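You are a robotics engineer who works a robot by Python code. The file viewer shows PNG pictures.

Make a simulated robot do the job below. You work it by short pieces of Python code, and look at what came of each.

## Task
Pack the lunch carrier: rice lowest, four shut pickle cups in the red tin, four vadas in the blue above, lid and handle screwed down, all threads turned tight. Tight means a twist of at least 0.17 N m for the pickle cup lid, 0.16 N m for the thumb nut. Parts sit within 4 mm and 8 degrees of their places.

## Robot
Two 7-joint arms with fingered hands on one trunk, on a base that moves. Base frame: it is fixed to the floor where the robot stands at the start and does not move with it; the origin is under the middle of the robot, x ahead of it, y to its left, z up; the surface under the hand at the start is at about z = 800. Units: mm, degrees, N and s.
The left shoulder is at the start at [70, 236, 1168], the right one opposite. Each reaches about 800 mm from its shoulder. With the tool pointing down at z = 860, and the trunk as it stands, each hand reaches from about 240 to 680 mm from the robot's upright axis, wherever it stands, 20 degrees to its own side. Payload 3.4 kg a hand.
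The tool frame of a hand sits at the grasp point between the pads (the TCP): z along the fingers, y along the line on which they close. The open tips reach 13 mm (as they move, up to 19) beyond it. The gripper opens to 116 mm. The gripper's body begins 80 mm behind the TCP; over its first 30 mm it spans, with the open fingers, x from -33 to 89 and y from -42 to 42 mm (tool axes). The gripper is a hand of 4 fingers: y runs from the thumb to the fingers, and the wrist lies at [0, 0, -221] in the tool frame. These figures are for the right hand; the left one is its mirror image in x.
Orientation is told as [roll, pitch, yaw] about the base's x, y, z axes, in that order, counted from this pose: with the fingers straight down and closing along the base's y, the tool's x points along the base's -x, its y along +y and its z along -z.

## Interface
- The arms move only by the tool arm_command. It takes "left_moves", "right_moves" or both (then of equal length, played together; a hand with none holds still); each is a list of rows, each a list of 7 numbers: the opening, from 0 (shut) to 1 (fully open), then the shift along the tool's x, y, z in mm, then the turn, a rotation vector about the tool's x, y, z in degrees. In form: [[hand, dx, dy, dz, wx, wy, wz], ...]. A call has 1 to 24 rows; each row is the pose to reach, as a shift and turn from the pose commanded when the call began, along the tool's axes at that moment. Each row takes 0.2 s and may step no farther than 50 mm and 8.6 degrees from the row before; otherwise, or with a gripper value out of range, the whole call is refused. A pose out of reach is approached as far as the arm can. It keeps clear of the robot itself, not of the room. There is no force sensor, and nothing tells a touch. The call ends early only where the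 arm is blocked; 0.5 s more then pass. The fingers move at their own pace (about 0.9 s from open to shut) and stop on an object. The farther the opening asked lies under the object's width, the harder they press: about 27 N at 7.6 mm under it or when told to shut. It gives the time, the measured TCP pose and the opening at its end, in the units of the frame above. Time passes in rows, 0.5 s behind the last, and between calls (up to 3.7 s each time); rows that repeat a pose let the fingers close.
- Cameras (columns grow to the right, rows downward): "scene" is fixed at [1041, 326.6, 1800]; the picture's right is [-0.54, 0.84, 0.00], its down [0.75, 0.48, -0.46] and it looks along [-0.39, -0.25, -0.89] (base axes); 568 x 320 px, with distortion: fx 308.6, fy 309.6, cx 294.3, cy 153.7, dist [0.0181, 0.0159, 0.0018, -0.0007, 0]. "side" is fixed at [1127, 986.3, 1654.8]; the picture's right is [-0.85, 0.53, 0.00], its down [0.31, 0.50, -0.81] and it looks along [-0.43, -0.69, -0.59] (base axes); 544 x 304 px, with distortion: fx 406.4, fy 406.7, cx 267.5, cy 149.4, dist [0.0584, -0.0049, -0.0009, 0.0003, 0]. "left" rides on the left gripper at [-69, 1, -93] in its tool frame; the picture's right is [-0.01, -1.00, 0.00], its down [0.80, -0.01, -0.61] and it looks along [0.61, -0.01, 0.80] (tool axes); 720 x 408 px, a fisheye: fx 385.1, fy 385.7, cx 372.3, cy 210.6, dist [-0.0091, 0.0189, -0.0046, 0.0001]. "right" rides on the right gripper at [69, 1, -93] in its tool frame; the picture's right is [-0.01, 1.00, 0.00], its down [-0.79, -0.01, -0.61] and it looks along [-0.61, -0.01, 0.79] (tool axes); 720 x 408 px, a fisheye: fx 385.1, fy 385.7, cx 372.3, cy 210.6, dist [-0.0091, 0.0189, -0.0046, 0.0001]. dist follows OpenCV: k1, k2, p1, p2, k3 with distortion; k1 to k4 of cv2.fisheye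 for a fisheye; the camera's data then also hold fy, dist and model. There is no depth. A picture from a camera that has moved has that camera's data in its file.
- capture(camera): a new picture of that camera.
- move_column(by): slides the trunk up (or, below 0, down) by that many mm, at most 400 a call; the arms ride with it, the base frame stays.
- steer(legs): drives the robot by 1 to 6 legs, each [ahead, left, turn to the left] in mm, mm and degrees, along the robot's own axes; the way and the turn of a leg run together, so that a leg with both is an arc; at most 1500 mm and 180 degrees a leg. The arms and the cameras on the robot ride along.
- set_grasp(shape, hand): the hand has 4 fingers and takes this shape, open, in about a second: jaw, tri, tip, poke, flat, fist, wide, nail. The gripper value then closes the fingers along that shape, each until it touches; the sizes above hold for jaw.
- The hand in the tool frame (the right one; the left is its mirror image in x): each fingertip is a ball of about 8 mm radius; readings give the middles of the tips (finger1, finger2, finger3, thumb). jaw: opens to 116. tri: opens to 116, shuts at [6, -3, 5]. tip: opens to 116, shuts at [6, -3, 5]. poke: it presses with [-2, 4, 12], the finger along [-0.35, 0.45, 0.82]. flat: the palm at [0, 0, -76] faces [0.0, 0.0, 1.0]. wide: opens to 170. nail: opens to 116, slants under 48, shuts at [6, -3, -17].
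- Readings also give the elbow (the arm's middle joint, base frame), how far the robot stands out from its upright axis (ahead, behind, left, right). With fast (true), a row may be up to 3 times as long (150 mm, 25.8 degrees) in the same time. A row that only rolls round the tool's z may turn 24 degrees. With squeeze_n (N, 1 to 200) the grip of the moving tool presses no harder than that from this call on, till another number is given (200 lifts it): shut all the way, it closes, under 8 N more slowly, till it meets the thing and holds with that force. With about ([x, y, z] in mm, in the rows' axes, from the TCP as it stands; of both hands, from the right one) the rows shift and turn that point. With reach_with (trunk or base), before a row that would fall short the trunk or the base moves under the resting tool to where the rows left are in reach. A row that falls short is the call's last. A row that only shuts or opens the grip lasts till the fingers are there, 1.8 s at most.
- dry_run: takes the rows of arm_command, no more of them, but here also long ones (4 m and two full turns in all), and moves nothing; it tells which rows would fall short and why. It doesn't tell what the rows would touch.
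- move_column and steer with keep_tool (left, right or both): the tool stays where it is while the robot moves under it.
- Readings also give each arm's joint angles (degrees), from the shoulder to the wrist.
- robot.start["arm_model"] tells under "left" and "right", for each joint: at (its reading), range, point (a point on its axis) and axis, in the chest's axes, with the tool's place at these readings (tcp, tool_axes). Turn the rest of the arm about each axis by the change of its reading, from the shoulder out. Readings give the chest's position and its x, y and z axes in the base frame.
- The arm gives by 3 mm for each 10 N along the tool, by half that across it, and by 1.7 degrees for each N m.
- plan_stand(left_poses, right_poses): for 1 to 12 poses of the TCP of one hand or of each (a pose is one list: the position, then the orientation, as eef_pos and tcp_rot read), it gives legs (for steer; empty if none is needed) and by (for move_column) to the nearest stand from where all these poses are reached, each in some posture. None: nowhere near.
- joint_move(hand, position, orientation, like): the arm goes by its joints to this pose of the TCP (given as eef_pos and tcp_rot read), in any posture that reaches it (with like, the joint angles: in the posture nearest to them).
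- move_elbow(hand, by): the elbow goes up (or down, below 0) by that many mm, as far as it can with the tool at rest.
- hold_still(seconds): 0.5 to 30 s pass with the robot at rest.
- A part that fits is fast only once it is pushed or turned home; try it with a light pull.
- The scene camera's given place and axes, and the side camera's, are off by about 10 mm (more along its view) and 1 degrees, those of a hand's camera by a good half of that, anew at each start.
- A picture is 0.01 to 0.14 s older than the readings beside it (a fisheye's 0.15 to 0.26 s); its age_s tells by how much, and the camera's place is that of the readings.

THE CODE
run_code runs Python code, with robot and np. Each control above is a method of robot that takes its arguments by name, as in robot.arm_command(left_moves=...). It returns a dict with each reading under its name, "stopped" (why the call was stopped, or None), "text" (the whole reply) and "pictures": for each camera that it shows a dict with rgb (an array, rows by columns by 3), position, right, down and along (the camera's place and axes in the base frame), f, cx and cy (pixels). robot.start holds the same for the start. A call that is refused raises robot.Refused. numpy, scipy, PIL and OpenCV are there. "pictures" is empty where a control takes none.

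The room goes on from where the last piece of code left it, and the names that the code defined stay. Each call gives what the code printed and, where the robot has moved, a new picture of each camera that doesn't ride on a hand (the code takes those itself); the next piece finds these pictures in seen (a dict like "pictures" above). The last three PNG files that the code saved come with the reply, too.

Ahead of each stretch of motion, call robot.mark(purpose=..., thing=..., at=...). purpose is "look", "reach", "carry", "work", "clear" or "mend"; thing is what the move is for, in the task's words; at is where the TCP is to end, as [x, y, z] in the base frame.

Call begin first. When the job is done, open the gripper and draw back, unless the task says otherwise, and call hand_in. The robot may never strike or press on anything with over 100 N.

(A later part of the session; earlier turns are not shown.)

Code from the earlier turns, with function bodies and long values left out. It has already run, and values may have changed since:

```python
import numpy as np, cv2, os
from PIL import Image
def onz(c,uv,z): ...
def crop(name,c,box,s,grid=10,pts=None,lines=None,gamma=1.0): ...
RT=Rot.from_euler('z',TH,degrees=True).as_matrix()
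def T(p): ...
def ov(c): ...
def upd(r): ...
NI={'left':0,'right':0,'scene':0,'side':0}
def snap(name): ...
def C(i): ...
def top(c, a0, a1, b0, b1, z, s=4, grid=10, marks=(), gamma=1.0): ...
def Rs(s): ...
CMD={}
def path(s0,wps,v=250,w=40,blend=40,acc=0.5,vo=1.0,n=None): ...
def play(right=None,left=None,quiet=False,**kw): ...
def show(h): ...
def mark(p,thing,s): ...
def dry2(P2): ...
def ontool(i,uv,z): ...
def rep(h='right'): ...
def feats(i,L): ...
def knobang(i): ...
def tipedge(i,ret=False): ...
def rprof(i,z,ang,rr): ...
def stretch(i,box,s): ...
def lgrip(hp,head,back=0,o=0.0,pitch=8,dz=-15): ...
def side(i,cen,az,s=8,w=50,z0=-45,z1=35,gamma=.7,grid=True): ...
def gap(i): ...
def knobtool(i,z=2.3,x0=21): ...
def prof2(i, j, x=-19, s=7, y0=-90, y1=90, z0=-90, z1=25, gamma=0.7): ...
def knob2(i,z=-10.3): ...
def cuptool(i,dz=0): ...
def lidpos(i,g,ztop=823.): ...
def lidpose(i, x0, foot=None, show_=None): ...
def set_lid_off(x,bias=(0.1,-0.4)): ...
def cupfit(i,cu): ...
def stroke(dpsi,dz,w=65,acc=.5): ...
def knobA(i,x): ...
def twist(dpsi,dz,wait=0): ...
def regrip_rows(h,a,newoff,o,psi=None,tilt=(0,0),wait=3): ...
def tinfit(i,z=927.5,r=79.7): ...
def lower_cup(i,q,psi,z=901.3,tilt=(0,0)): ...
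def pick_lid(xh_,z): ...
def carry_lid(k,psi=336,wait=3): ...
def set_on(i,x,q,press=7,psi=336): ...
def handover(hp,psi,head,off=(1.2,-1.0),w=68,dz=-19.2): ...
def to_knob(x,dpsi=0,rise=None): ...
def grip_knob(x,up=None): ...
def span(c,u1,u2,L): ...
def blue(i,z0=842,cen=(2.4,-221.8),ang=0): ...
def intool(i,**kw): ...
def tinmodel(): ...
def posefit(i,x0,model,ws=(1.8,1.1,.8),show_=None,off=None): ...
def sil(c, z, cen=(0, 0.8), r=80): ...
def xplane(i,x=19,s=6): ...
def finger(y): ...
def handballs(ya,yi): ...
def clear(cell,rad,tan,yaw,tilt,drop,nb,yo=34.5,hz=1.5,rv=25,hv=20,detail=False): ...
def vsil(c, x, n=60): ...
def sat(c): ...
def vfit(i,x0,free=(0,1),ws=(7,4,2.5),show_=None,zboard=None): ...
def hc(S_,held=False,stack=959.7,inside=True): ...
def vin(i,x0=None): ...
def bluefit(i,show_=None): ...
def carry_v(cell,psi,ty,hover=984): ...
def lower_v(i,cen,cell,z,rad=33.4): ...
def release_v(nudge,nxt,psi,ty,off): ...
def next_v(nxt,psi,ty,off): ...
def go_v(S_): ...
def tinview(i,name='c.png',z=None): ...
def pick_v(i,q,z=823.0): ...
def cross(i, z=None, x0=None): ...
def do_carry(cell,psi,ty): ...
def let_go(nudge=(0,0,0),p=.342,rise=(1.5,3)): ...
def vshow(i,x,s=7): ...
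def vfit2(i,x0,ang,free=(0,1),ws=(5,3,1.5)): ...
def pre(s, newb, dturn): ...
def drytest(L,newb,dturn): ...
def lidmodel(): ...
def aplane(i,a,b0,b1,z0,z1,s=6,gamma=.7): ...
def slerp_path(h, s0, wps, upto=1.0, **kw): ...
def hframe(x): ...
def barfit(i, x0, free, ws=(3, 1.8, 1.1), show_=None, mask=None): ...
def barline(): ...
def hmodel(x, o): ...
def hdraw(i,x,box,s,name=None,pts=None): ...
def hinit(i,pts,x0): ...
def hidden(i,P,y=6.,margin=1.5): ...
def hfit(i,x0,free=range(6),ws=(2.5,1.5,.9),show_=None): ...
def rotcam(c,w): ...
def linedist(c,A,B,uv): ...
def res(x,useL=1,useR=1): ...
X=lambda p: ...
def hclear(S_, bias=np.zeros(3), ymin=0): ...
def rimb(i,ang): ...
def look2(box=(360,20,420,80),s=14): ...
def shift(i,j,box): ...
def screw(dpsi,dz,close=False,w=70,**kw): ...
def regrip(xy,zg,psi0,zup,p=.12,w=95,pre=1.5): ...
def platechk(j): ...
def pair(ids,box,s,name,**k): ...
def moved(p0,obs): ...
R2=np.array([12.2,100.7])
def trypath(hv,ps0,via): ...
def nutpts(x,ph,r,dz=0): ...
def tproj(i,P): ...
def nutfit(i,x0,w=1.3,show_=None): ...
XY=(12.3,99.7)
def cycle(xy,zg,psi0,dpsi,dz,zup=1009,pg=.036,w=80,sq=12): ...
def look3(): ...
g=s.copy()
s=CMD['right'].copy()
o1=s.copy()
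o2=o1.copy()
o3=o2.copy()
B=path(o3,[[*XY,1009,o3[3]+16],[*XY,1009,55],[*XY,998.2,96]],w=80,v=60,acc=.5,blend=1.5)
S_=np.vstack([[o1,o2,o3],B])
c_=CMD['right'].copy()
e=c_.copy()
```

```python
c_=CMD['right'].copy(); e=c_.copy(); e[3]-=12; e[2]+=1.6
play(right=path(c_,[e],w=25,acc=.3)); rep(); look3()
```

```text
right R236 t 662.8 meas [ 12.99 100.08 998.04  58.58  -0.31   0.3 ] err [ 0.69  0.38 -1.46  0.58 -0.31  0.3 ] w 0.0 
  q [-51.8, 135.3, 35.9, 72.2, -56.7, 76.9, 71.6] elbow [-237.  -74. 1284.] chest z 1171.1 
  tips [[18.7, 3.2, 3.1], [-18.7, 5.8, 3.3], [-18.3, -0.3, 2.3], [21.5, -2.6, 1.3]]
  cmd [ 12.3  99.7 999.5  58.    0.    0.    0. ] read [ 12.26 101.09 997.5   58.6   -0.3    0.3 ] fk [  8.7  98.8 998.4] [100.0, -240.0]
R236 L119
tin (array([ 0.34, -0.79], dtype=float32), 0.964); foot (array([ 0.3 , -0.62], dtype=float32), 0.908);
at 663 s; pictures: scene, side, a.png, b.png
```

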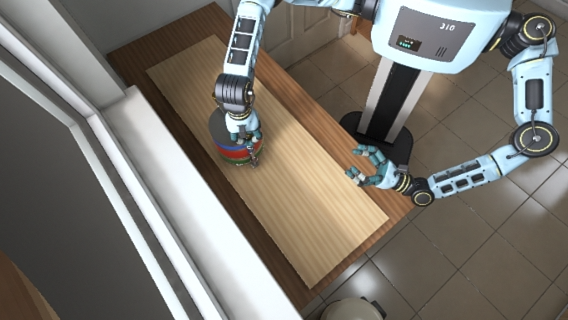

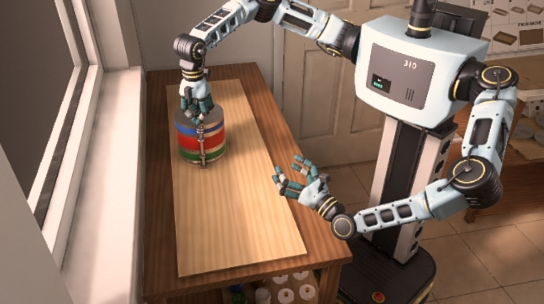

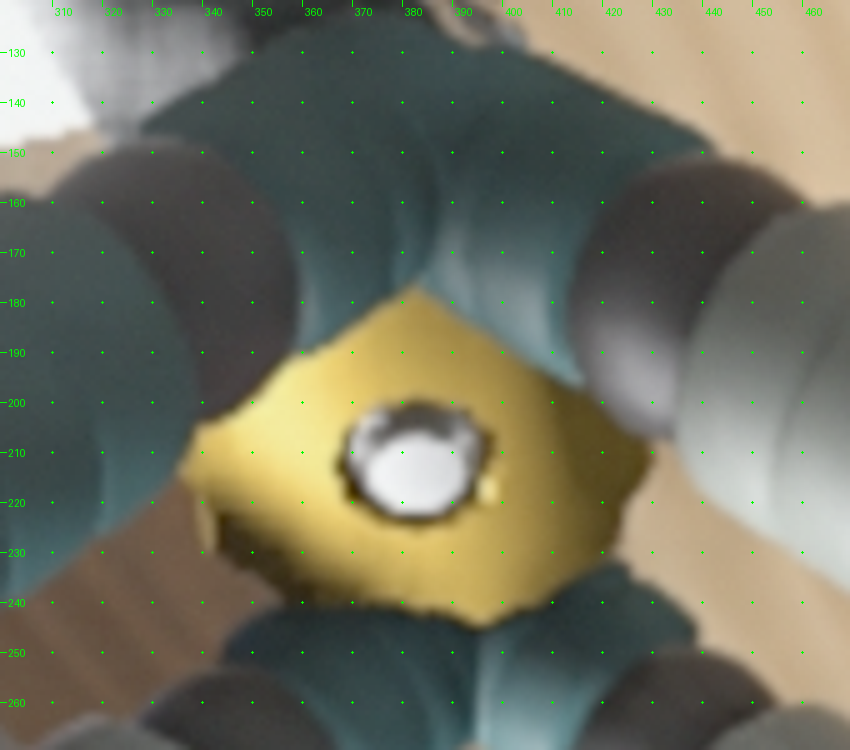

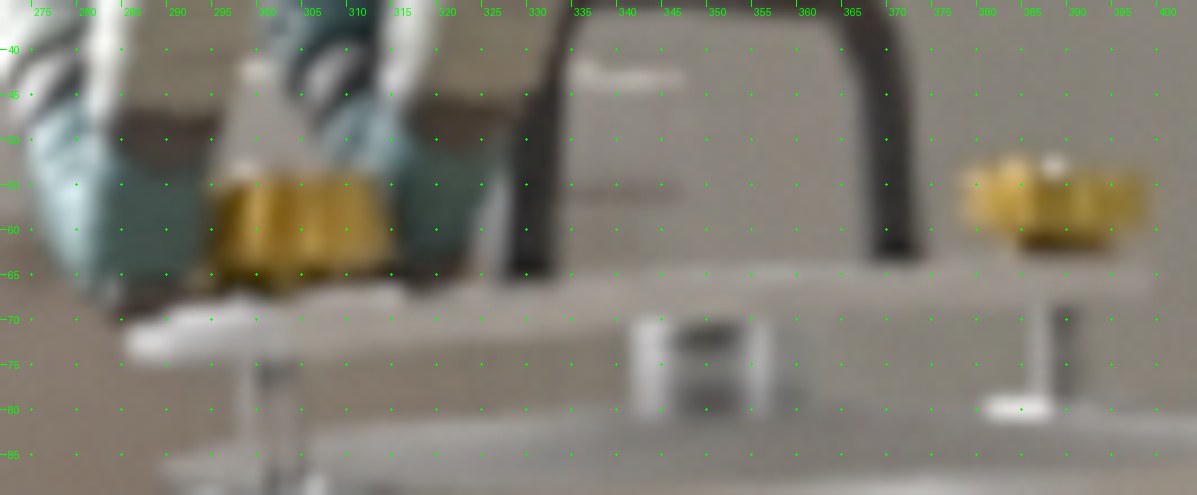

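```python
c_=CMD['right'].copy(); e=c_.copy(); e[3]-=9; e[2]-=.3
play(right=path(c_,[e],w=25,acc=.3)); rep(); look3()
```

```text
right R237 t 664.2 meas [ 13.05 100.54 997.68  49.62   0.11   0.02] err [ 0.75  0.84 -1.52  0.62  0.11  0.02] w 0.0 
  q [-51.5, 135.1, 36.2, 72.7, -57.2, 76.8, 80.9] elbow [-239.  -73. 1281.] chest z 1170.1 
  tips [[19.1, 1.8, 2.6], [-18.9, 7.6, 5.7], [-20.0, 1.2, 1.8], [20.5, -2.6, 3.4]]
  cmd [ 12.3  99.7 999.2  49.    0.    0.    0. ] read [ 11.09 100.9  997.9   49.5    0.     0.1 ] fk [  8.   99.9 999.3] [100.0, -250.0]
R237 L120
tin (array([-0.18, -0.85], dtype=float32), 0.967); foot (array([-0.39, -0.9 ], dtype=float32), 0.887);
at 664 s; pictures: scene, side, a.png, b.png
```

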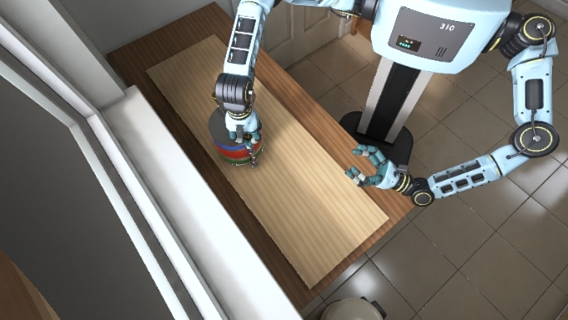

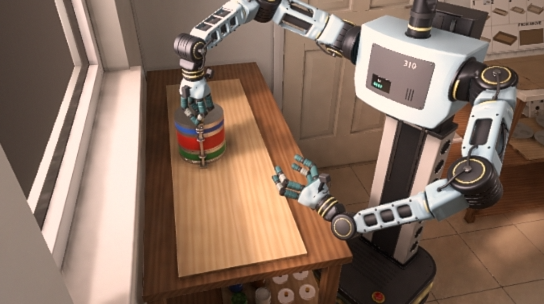

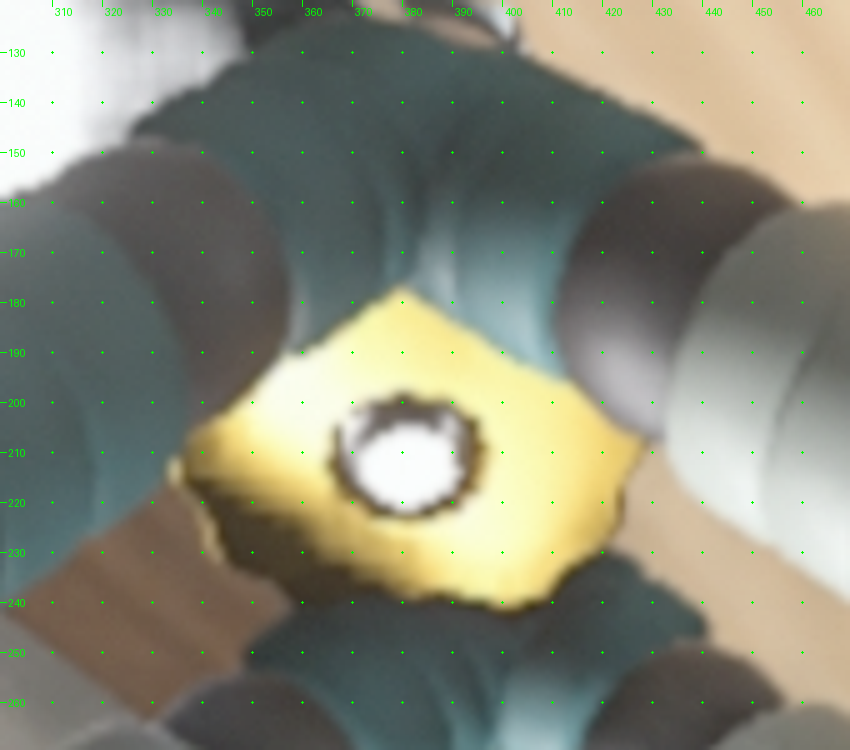

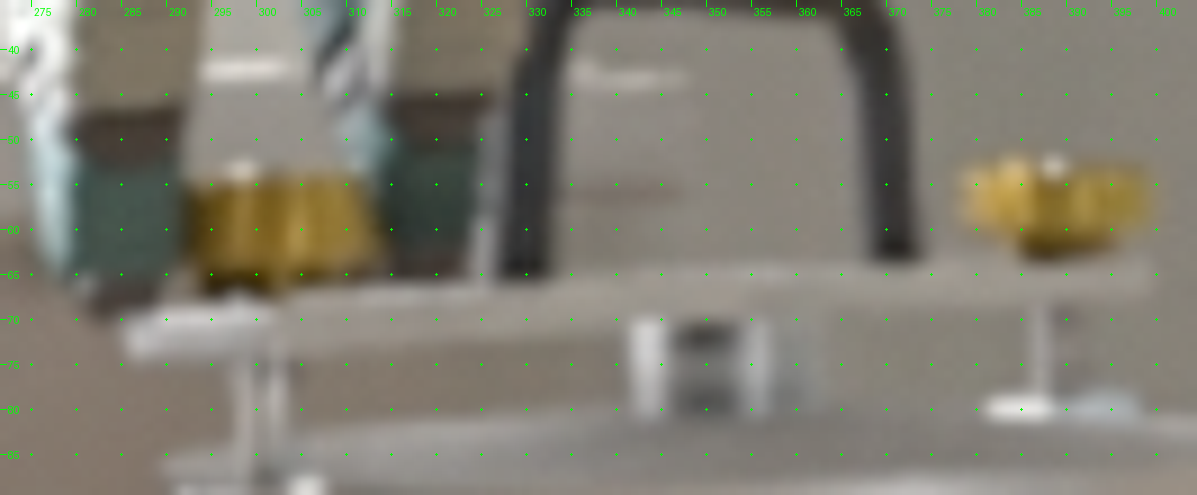

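```python
s=CMD['right'].copy(); mark('clear','thumb nut',[*R2,1045])
R_=[]
for dpsi,dz,p in((2.5,-.8,0),(5,-1.2,0),(5.5,-1.2,.025),(6,-1,.045),(6,-.8,.065),(6,-.5,.09),(6,0,.115)):
    q=s.copy(); q[3]+=dpsi; q[2]+=dz; q[6]=p; R_.append(q)
hclear(R_); play(right=np.array(R_)); rep(); look3(); nutfit('R%d'%NI['right'],[0,-.5,-.5,0,0,0])
```

```text
{'bar': (8.9, [12.0, 100.0, 998.0, 52.0]), 'plate': (0.0, [12.0, 100.0, 998.0, 54.0])}
right R238 t 666.4 meas [ 13.61  99.85 999.37  55.14   0.08  -0.14] err [ 1.31  0.15  0.17  0.14  0.08 -0.14] w 20.3 
  q [-51.6, 134.9, 36.7, 72.4, -57.4, 77.1, 75.1] elbow [-237.  -77. 1278.] chest z 1170.2 
  tips [[18.7, 10.5, 1.6], [-18.7, 10.0, 2.4], [-18.1, -15.7, 2.7], [19.2, -17.4, 4.2]]
  cmd [ 12.3   99.7  999.2   55.     0.     0.     0.12] read [  12.3   104.27 1001.7    55.4     0.1    -0.2 ] fk [   8.9  101.7 1002. ] [100.0, -250.0]
R238 L121
tin (array([-6.14, -1.55], dtype=float32), 0.934); foot (array([-6.63, -4.21], dtype=float32), 0.815); R238 [ 3.7  -2.23 -3.74 -7.54  0.66  1.41] 0.59
at 667 s; pictures: scene, side, a.png, b.png
```

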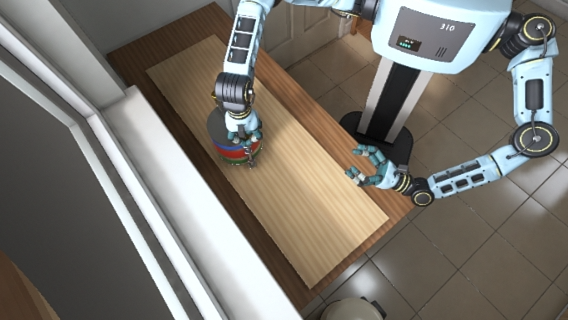

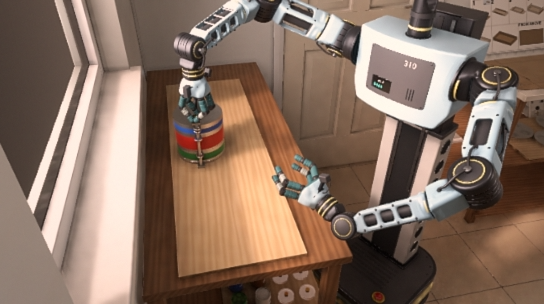

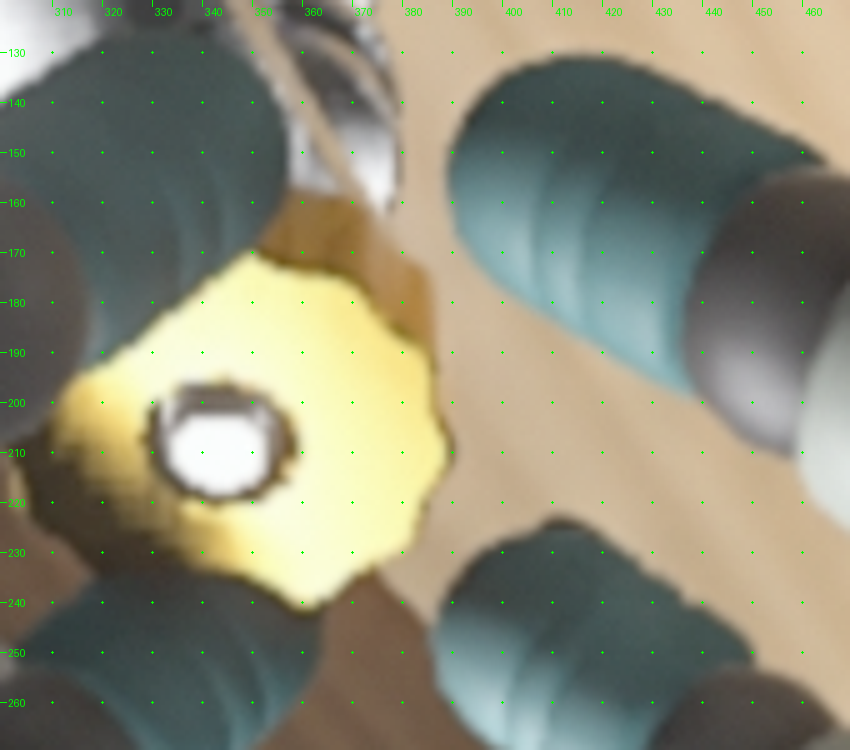

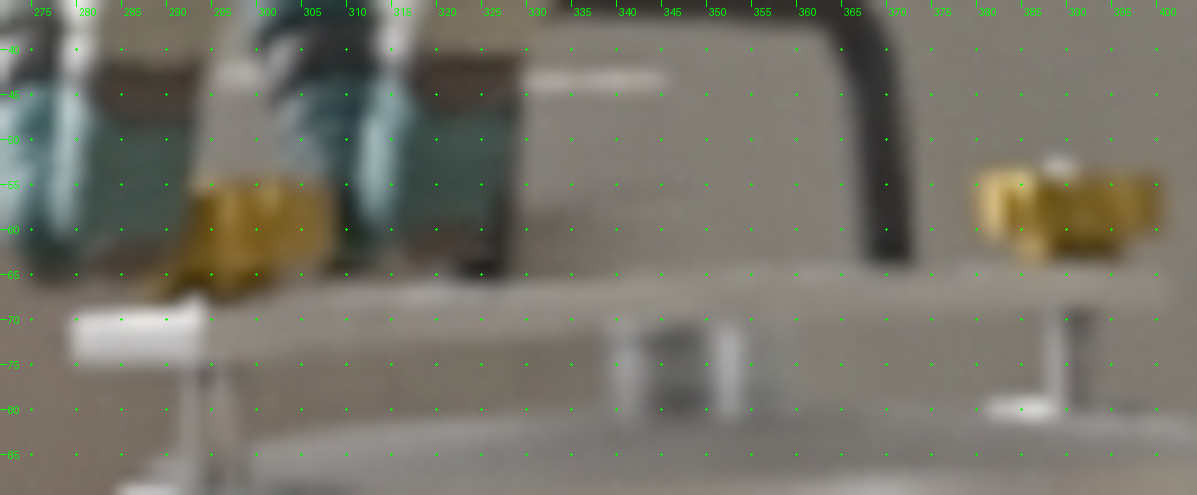

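```python
r=upd(robot.hold_still(seconds=1.0)); show('right'); rep(); 
iR='R%d'%NI['right']; iL=snap('left'); crop('a.png',C(iR),(250,100,490,290),5,grid=10,gamma=.65); crop('b.png',C(iL),(262,20,425,235),5,grid=10,gamma=.75)
```

```text
right R239 t 667.6 meas [   9.41  101.01 1000.84   55.12    0.1    -0.03] err [-2.89  1.31  1.64  0.12  0.1  -0.03] w 17.3 
  q [-51.6, 134.9, 36.6, 72.5, -57.3, 77.2, 75.5] elbow [-237.  -77. 1278.] chest z 1171.2 
  tips [[19.0, 14.7, 3.8], [-18.6, 15.1, 3.8], [-19.3, -11.2, 3.5], [20.5, -14.8, 4.1]]
  cmd [ 12.3   99.7  999.2   55.     0.     0.     0.12] read [   9.51  102.8  1002.1    55.      0.1     0.  ] fk [   7.4  100.6 1003.2] [100.0, -250.0]
at 668 s; pictures: scene, side, a.png, b.png
```

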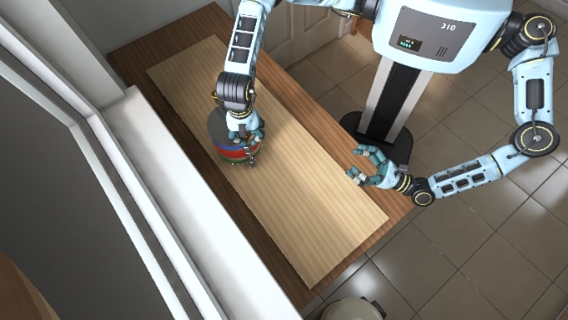

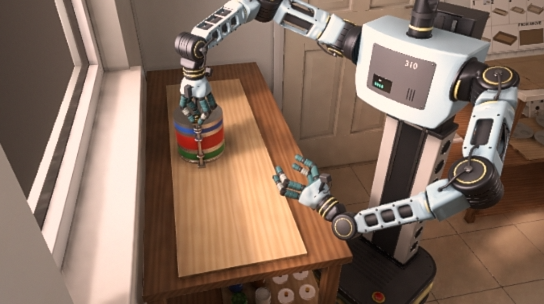

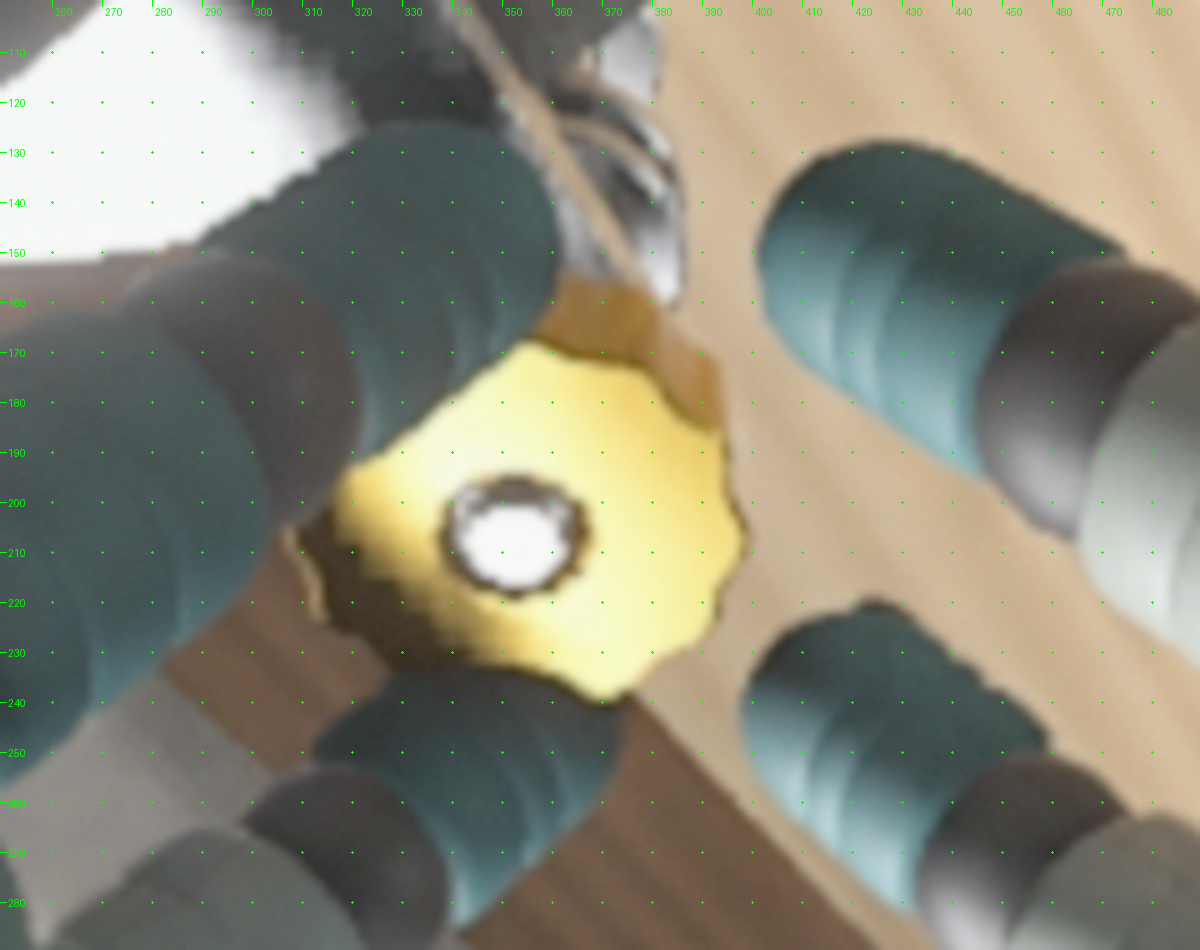

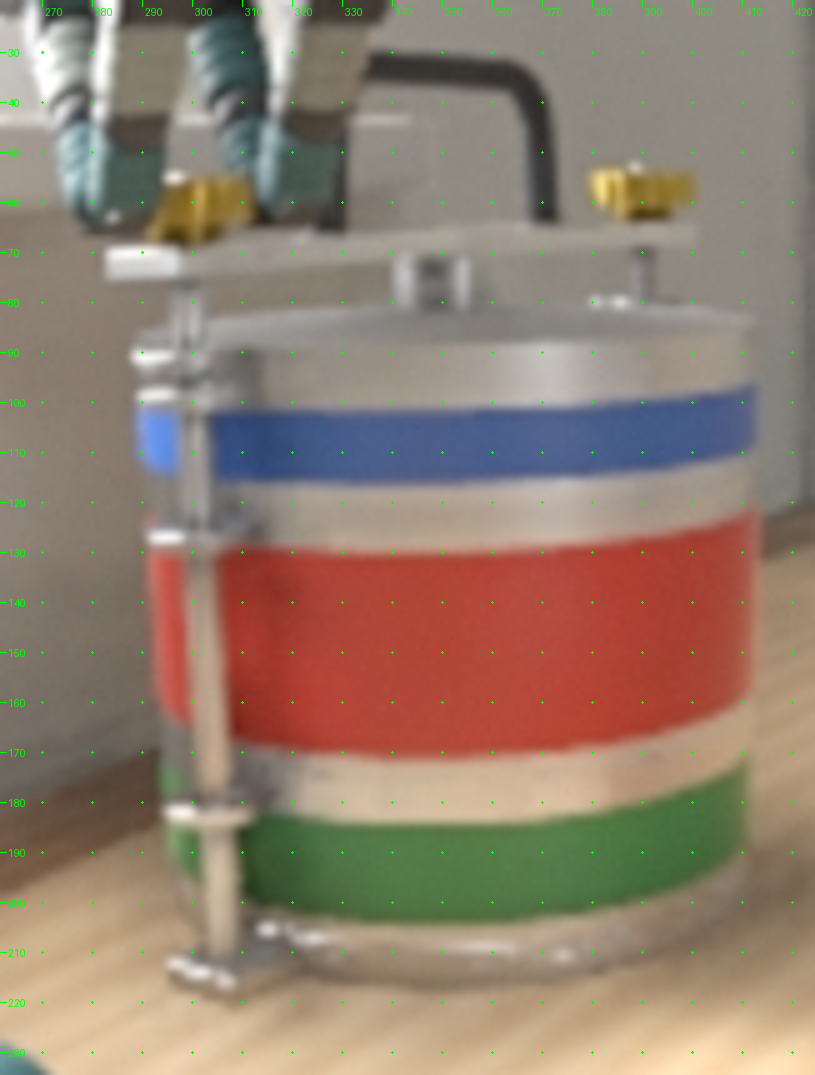

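```python
i='R239'; nt=ontool(i,[352.5,206.8],1.7)[0]; print(nt, T(onz(C(i),np.array([[352.6,208.6]]),1004.7)))
HX=np.array([9.3,2.5,988,-5.3,0,0])
s=CMD['right'].copy(); NP=np.array([18.1,94.9]); R_=[]; N_=15
for k in range(1,N_+1):
    u=k/N_; e=u*u*(3-2*u)*.35+.65*u; ps=55-56*e; f=np.clip((e-.15)/.8,0,1); off=np.array([nt[0],nt[1]])*(1-f)
    q=s.copy(); q[3]=ps; R=(RT.T@Rs(q))[:2,:2]; p0=s[:2]+(RT.T@Rs(s))[:2,:2]@nt[:2]; c0=p0+(NP-p0)*min(1,u*4)
    q[:2]=c0-R@off; q[2]=s[2]+.3+2.2*e; q[6]=.115; R_.append(q)
R_=np.array(R_); print(R_[:,:4].round(1).tolist()); hclear(R_,bias=np.array([-.3,.4,1.]))
if dry2(dict(right=R_)):
    mark('mend','thumb nut',[*NP,1006]); play(right=R_); rep()
    iR='R%d'%NI['right']; iL=snap('left'); crop('a.png',C(iR),(250,100,490,290),5,grid=10,gamma=.65); crop('b.png',C(iL),(262,20,425,235),5,grid=10,gamma=.75)
```

```text
[  0.11 -10.35   1.7 ] [[  17.84   95.12 1004.7 ]]
[[11.9, 100.4, 999.6, 52.3], [11.6, 101.2, 999.7, 49.2], [11.4, 101.8, 999.9, 45.7], [12.0, 101.9, 1000.0, 41.9], [13.1, 101.5, 1000.2, 37.8], [14.1, 101.1, 1000.3, 33.5], [15.1, 100.5, 1000.5, 29.2], [15.9, 99.7, 1000.7, 24.8], [16.6, 99.0, 1000.9, 20.5], [17.2, 98.1, 1001.0, 16.2], [17.6, 97.2, 1001.2, 12.1], [17.9, 96.4, 1001.3, 8.3], [18.0, 95.6, 1001.5, 4.8], [18.1, 94.9, 1001.6, 1.7], [18.1, 94.9, 1001.7, -1.0]]
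{'bar': (5.9, [17.0, 99.0, 1001.0, 19.0]), 'plate': (1.8, [12.0, 100.0, 1000.0, 52.0])}
dry every row is in reach
right R240 t 672.0 meas [  16.96   94.41 1002.25   -0.94    0.1     0.21] err [-1.14 -0.49  0.55  0.06  0.1   0.21] w 20.5 
  q [-49.3, 138.7, 29.0, 69.8, -50.4, 75.1, 127.2] elbow [-239.  -63. 1290.] chest z 1169.8 
  tips [[19.3, 18.0, 4.9], [-19.4, 17.1, 4.4], [-19.1, -18.1, 4.7], [19.0, -17.9, 4.0]]
  cmd [  18.1    94.9  1001.7    -1.      0.      0.      0.12] read [  15.78   95.1  1002.1    -1.1     0.1     0.1 ] fk [  13.2   93.2 1003.9] [50.0, -300.0]
at 672 s; pictures: scene, side, a.png, b.png
```

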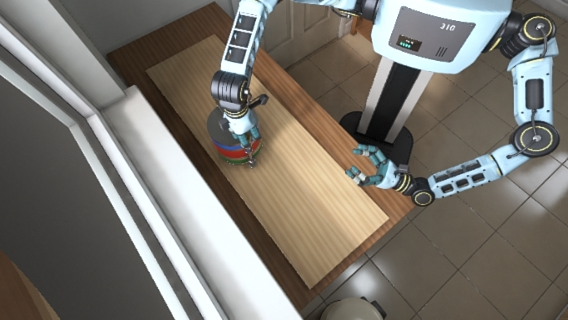

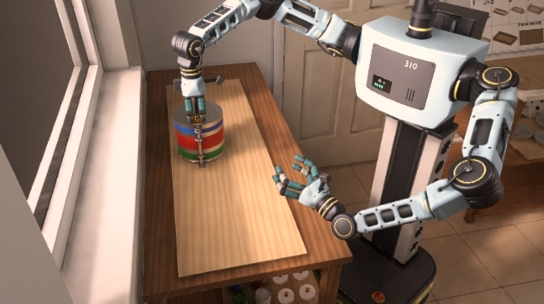

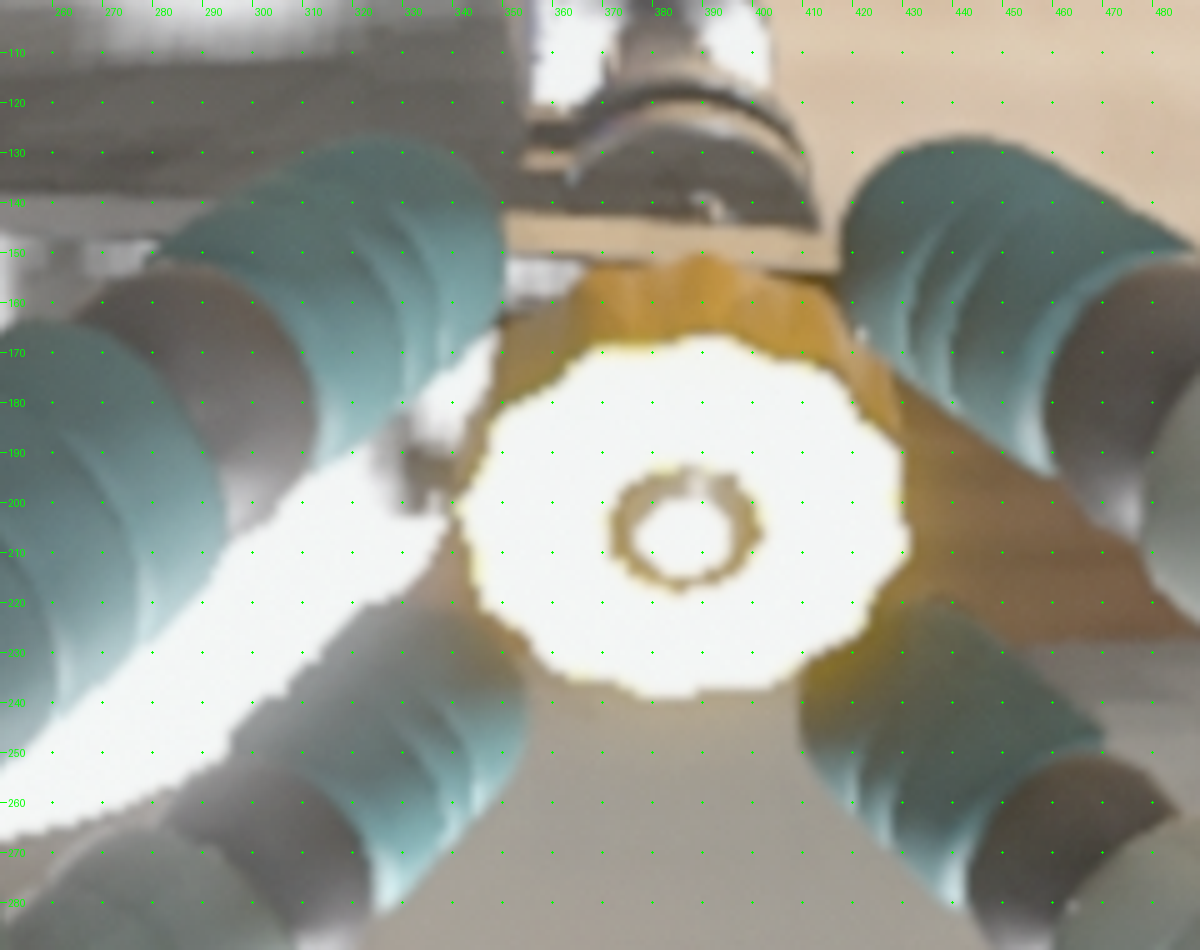

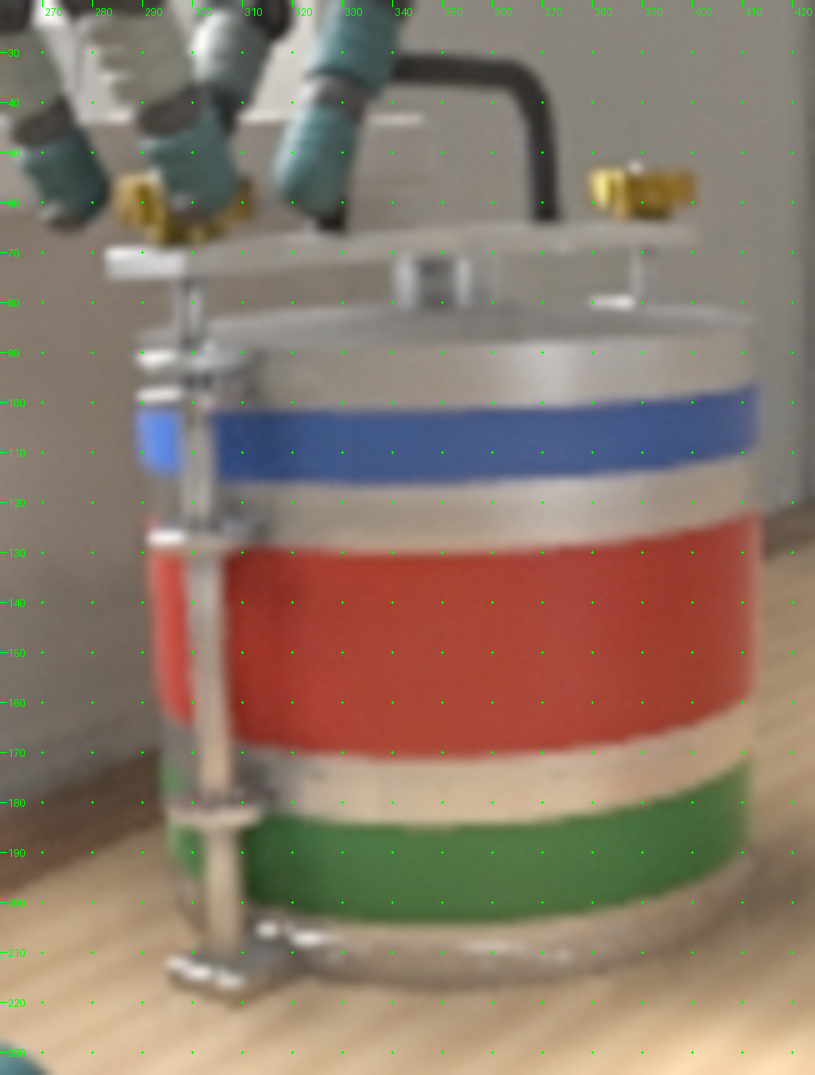

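```python
s=CMD['right'].copy(); end=[-105,-90,1050,0,0,0,.4]
S_=path(s,[[s[0]-2,s[1]+2,1062,-3,0,0,.115],[-85,40,1066,-2,0,0,.25],end],v=170,w=30,blend=[28,50],acc=.7); print(S_.round(0)[:,:4].tolist()); hclear(S_,bias=np.array([-.5,0,1.]))
if dry2(dict(right=S_)):
    mark('clear','thumb nut',end); play(right=S_)
    iR='R%d'%NI['right']; iL=snap('left'); iD=snap('side'); iS=snap('scene'); print(iR,iL,iD,iS)
    crop('a.png',C(iR),(0,0,720,408),2,grid=0,gamma=.8); crop('b.png',C(iL),(262,20,425,235),5.5,grid=10,gamma=.8)
    top(C(iR),-25,30,-118,-63,1003.6,16,5,[(2,-90,15)],0.7).save('c.png')
```

```text
[[18.0, 95.0, 1006.0, -1.0], [18.0, 95.0, 1018.0, -2.0], [17.0, 96.0, 1039.0, -2.0], [1.0, 89.0, 1061.0, -3.0], [-26.0, 73.0, 1064.0, -3.0], [-53.0, 57.0, 1065.0, -2.0], [-75.0, 35.0, 1064.0, -2.0], [-89.0, 7.0, 1062.0, -1.0], [-95.0, -24.0, 1058.0, -1.0], [-99.0, -53.0, 1055.0, -1.0], [-102.0, -74.0, 1052.0, -0.0], [-104.0, -86.0, 1051.0, -0.0], [-105.0, -90.0, 1050.0, 0.0]]
{'bar': (13.5, [18.0, 95.0, 1006.0, -1.0]), 'plate': (9.4, [18.0, 95.0, 1006.0, -1.0])}
dry every row is in reach
right R241 t 675.0 meas [-107.5   -90.92 1051.81   -0.04    0.07   -0.  ] err [-2.5  -0.92  1.81 -0.04  0.07 -0.  ] w 67.2 
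  q [31.9, 111.3, -26.1, 105.9, -70.7, 92.0, 125.2] elbow [-376. -242. 1260.] chest z 1169.6 
  tips [[19.2, 43.1, 4.6], [-18.9, 42.3, 4.1], [-19.2, -41.9, 5.3], [19.0, -42.6, 5.6]]
R241 L124 D22 S7
at 675 s; pictures: scene, side, a.png, b.png, c.png
```

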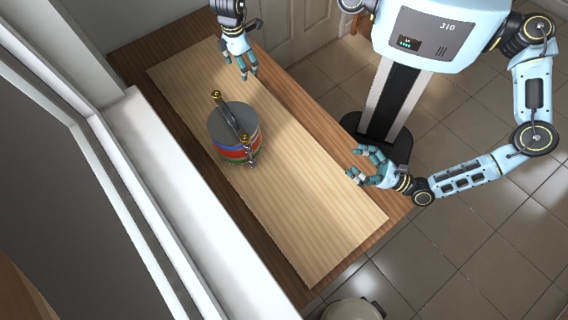

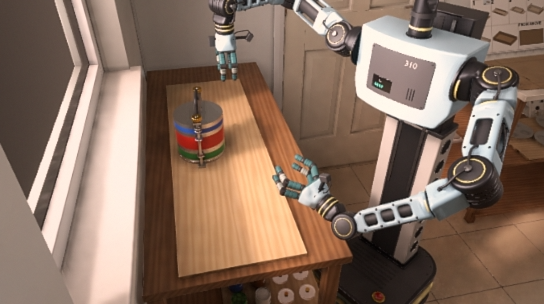

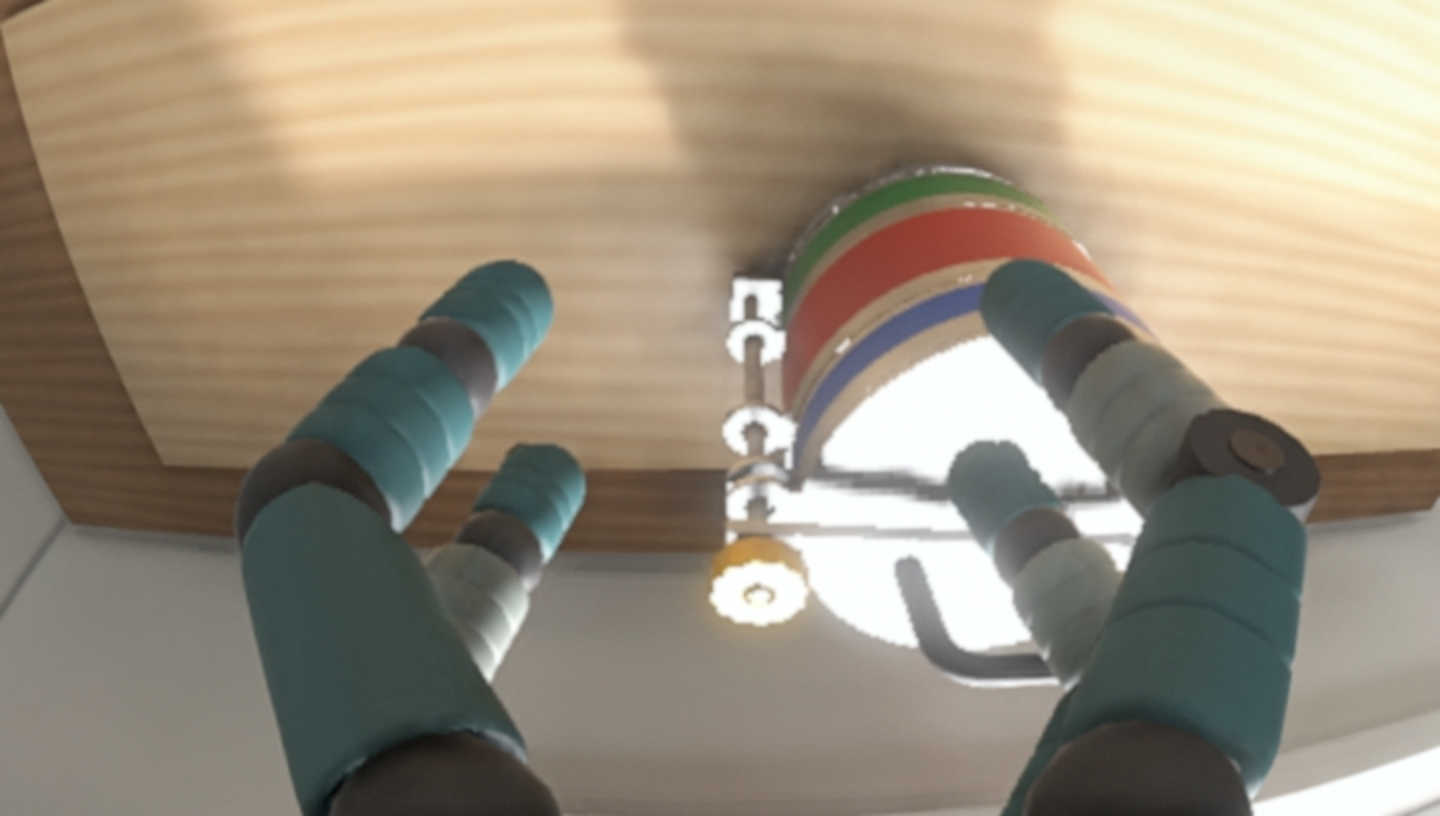

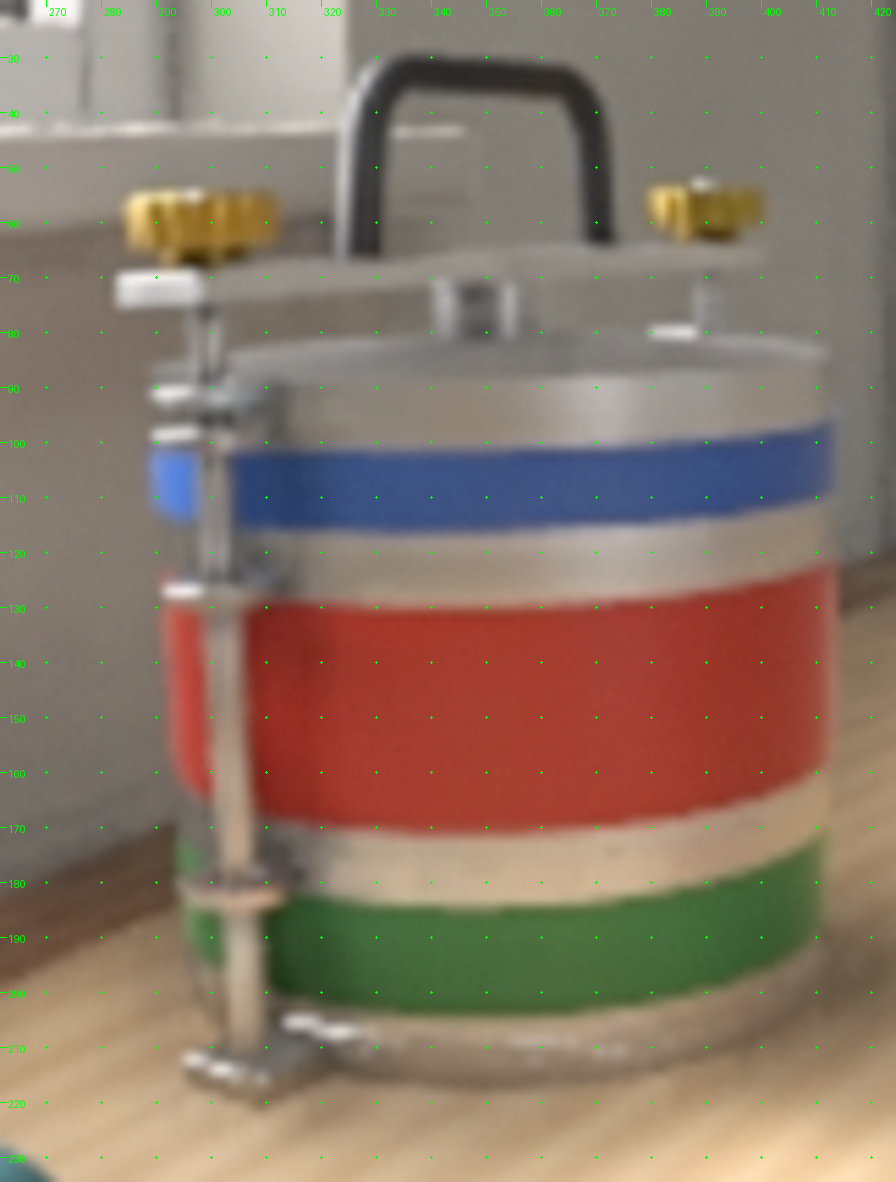

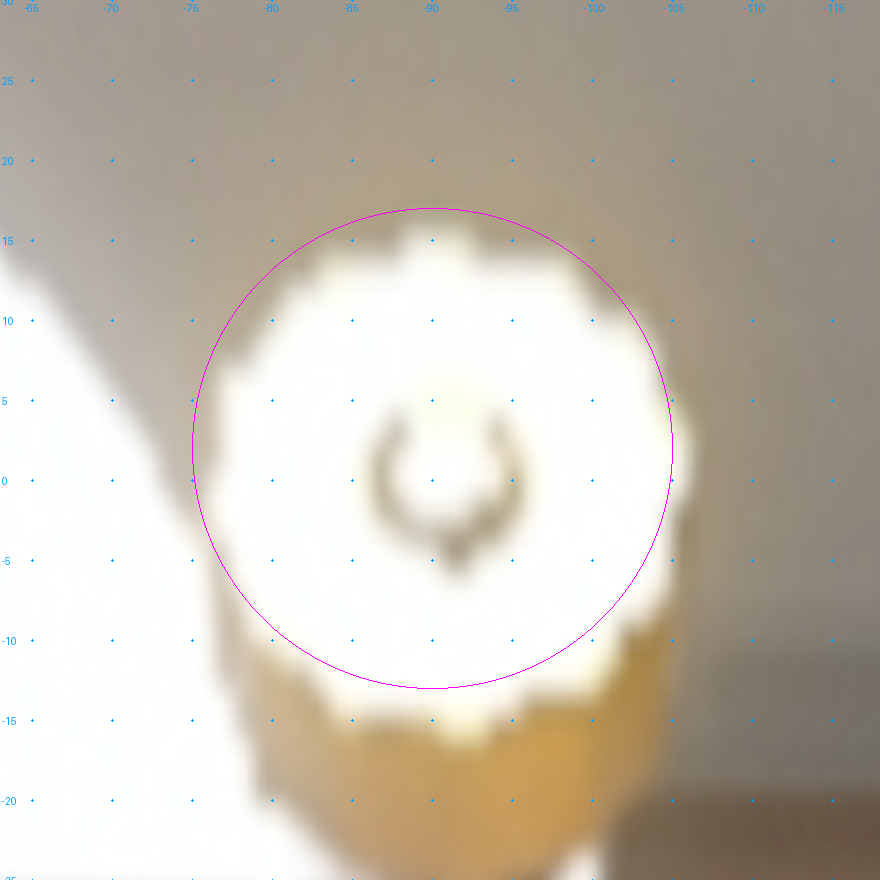

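```python
ims=[]
for i,cen in(('R206',(.7,-92.3)),('R241',(0,-91)),('R237',(12.8,100.5)),('R240',(17.3,95))):
    ims.append(top(C(i),cen[0]-20,cen[0]+20,cen[1]-20,cen[1]+20,1003.6,14,5,[(cen[0],cen[1],15.3)],0.7))
w,h=ims[0].size; o=Image.new('RGB',(2*w+10,2*h+10))
for n,m_ in enumerate(ims): o.paste(m_,((w+10)*(n%2),(h+10)*(n//2)))
o.save('a.png')
pair(['D19','D22'],(168,80,235,175),10,'b.png')
crop('c.png',C('S7'),(120,0,440,320),3.4,grid=0)
```

```text
at 675 s; pictures: a.png, b.png, c.png
```

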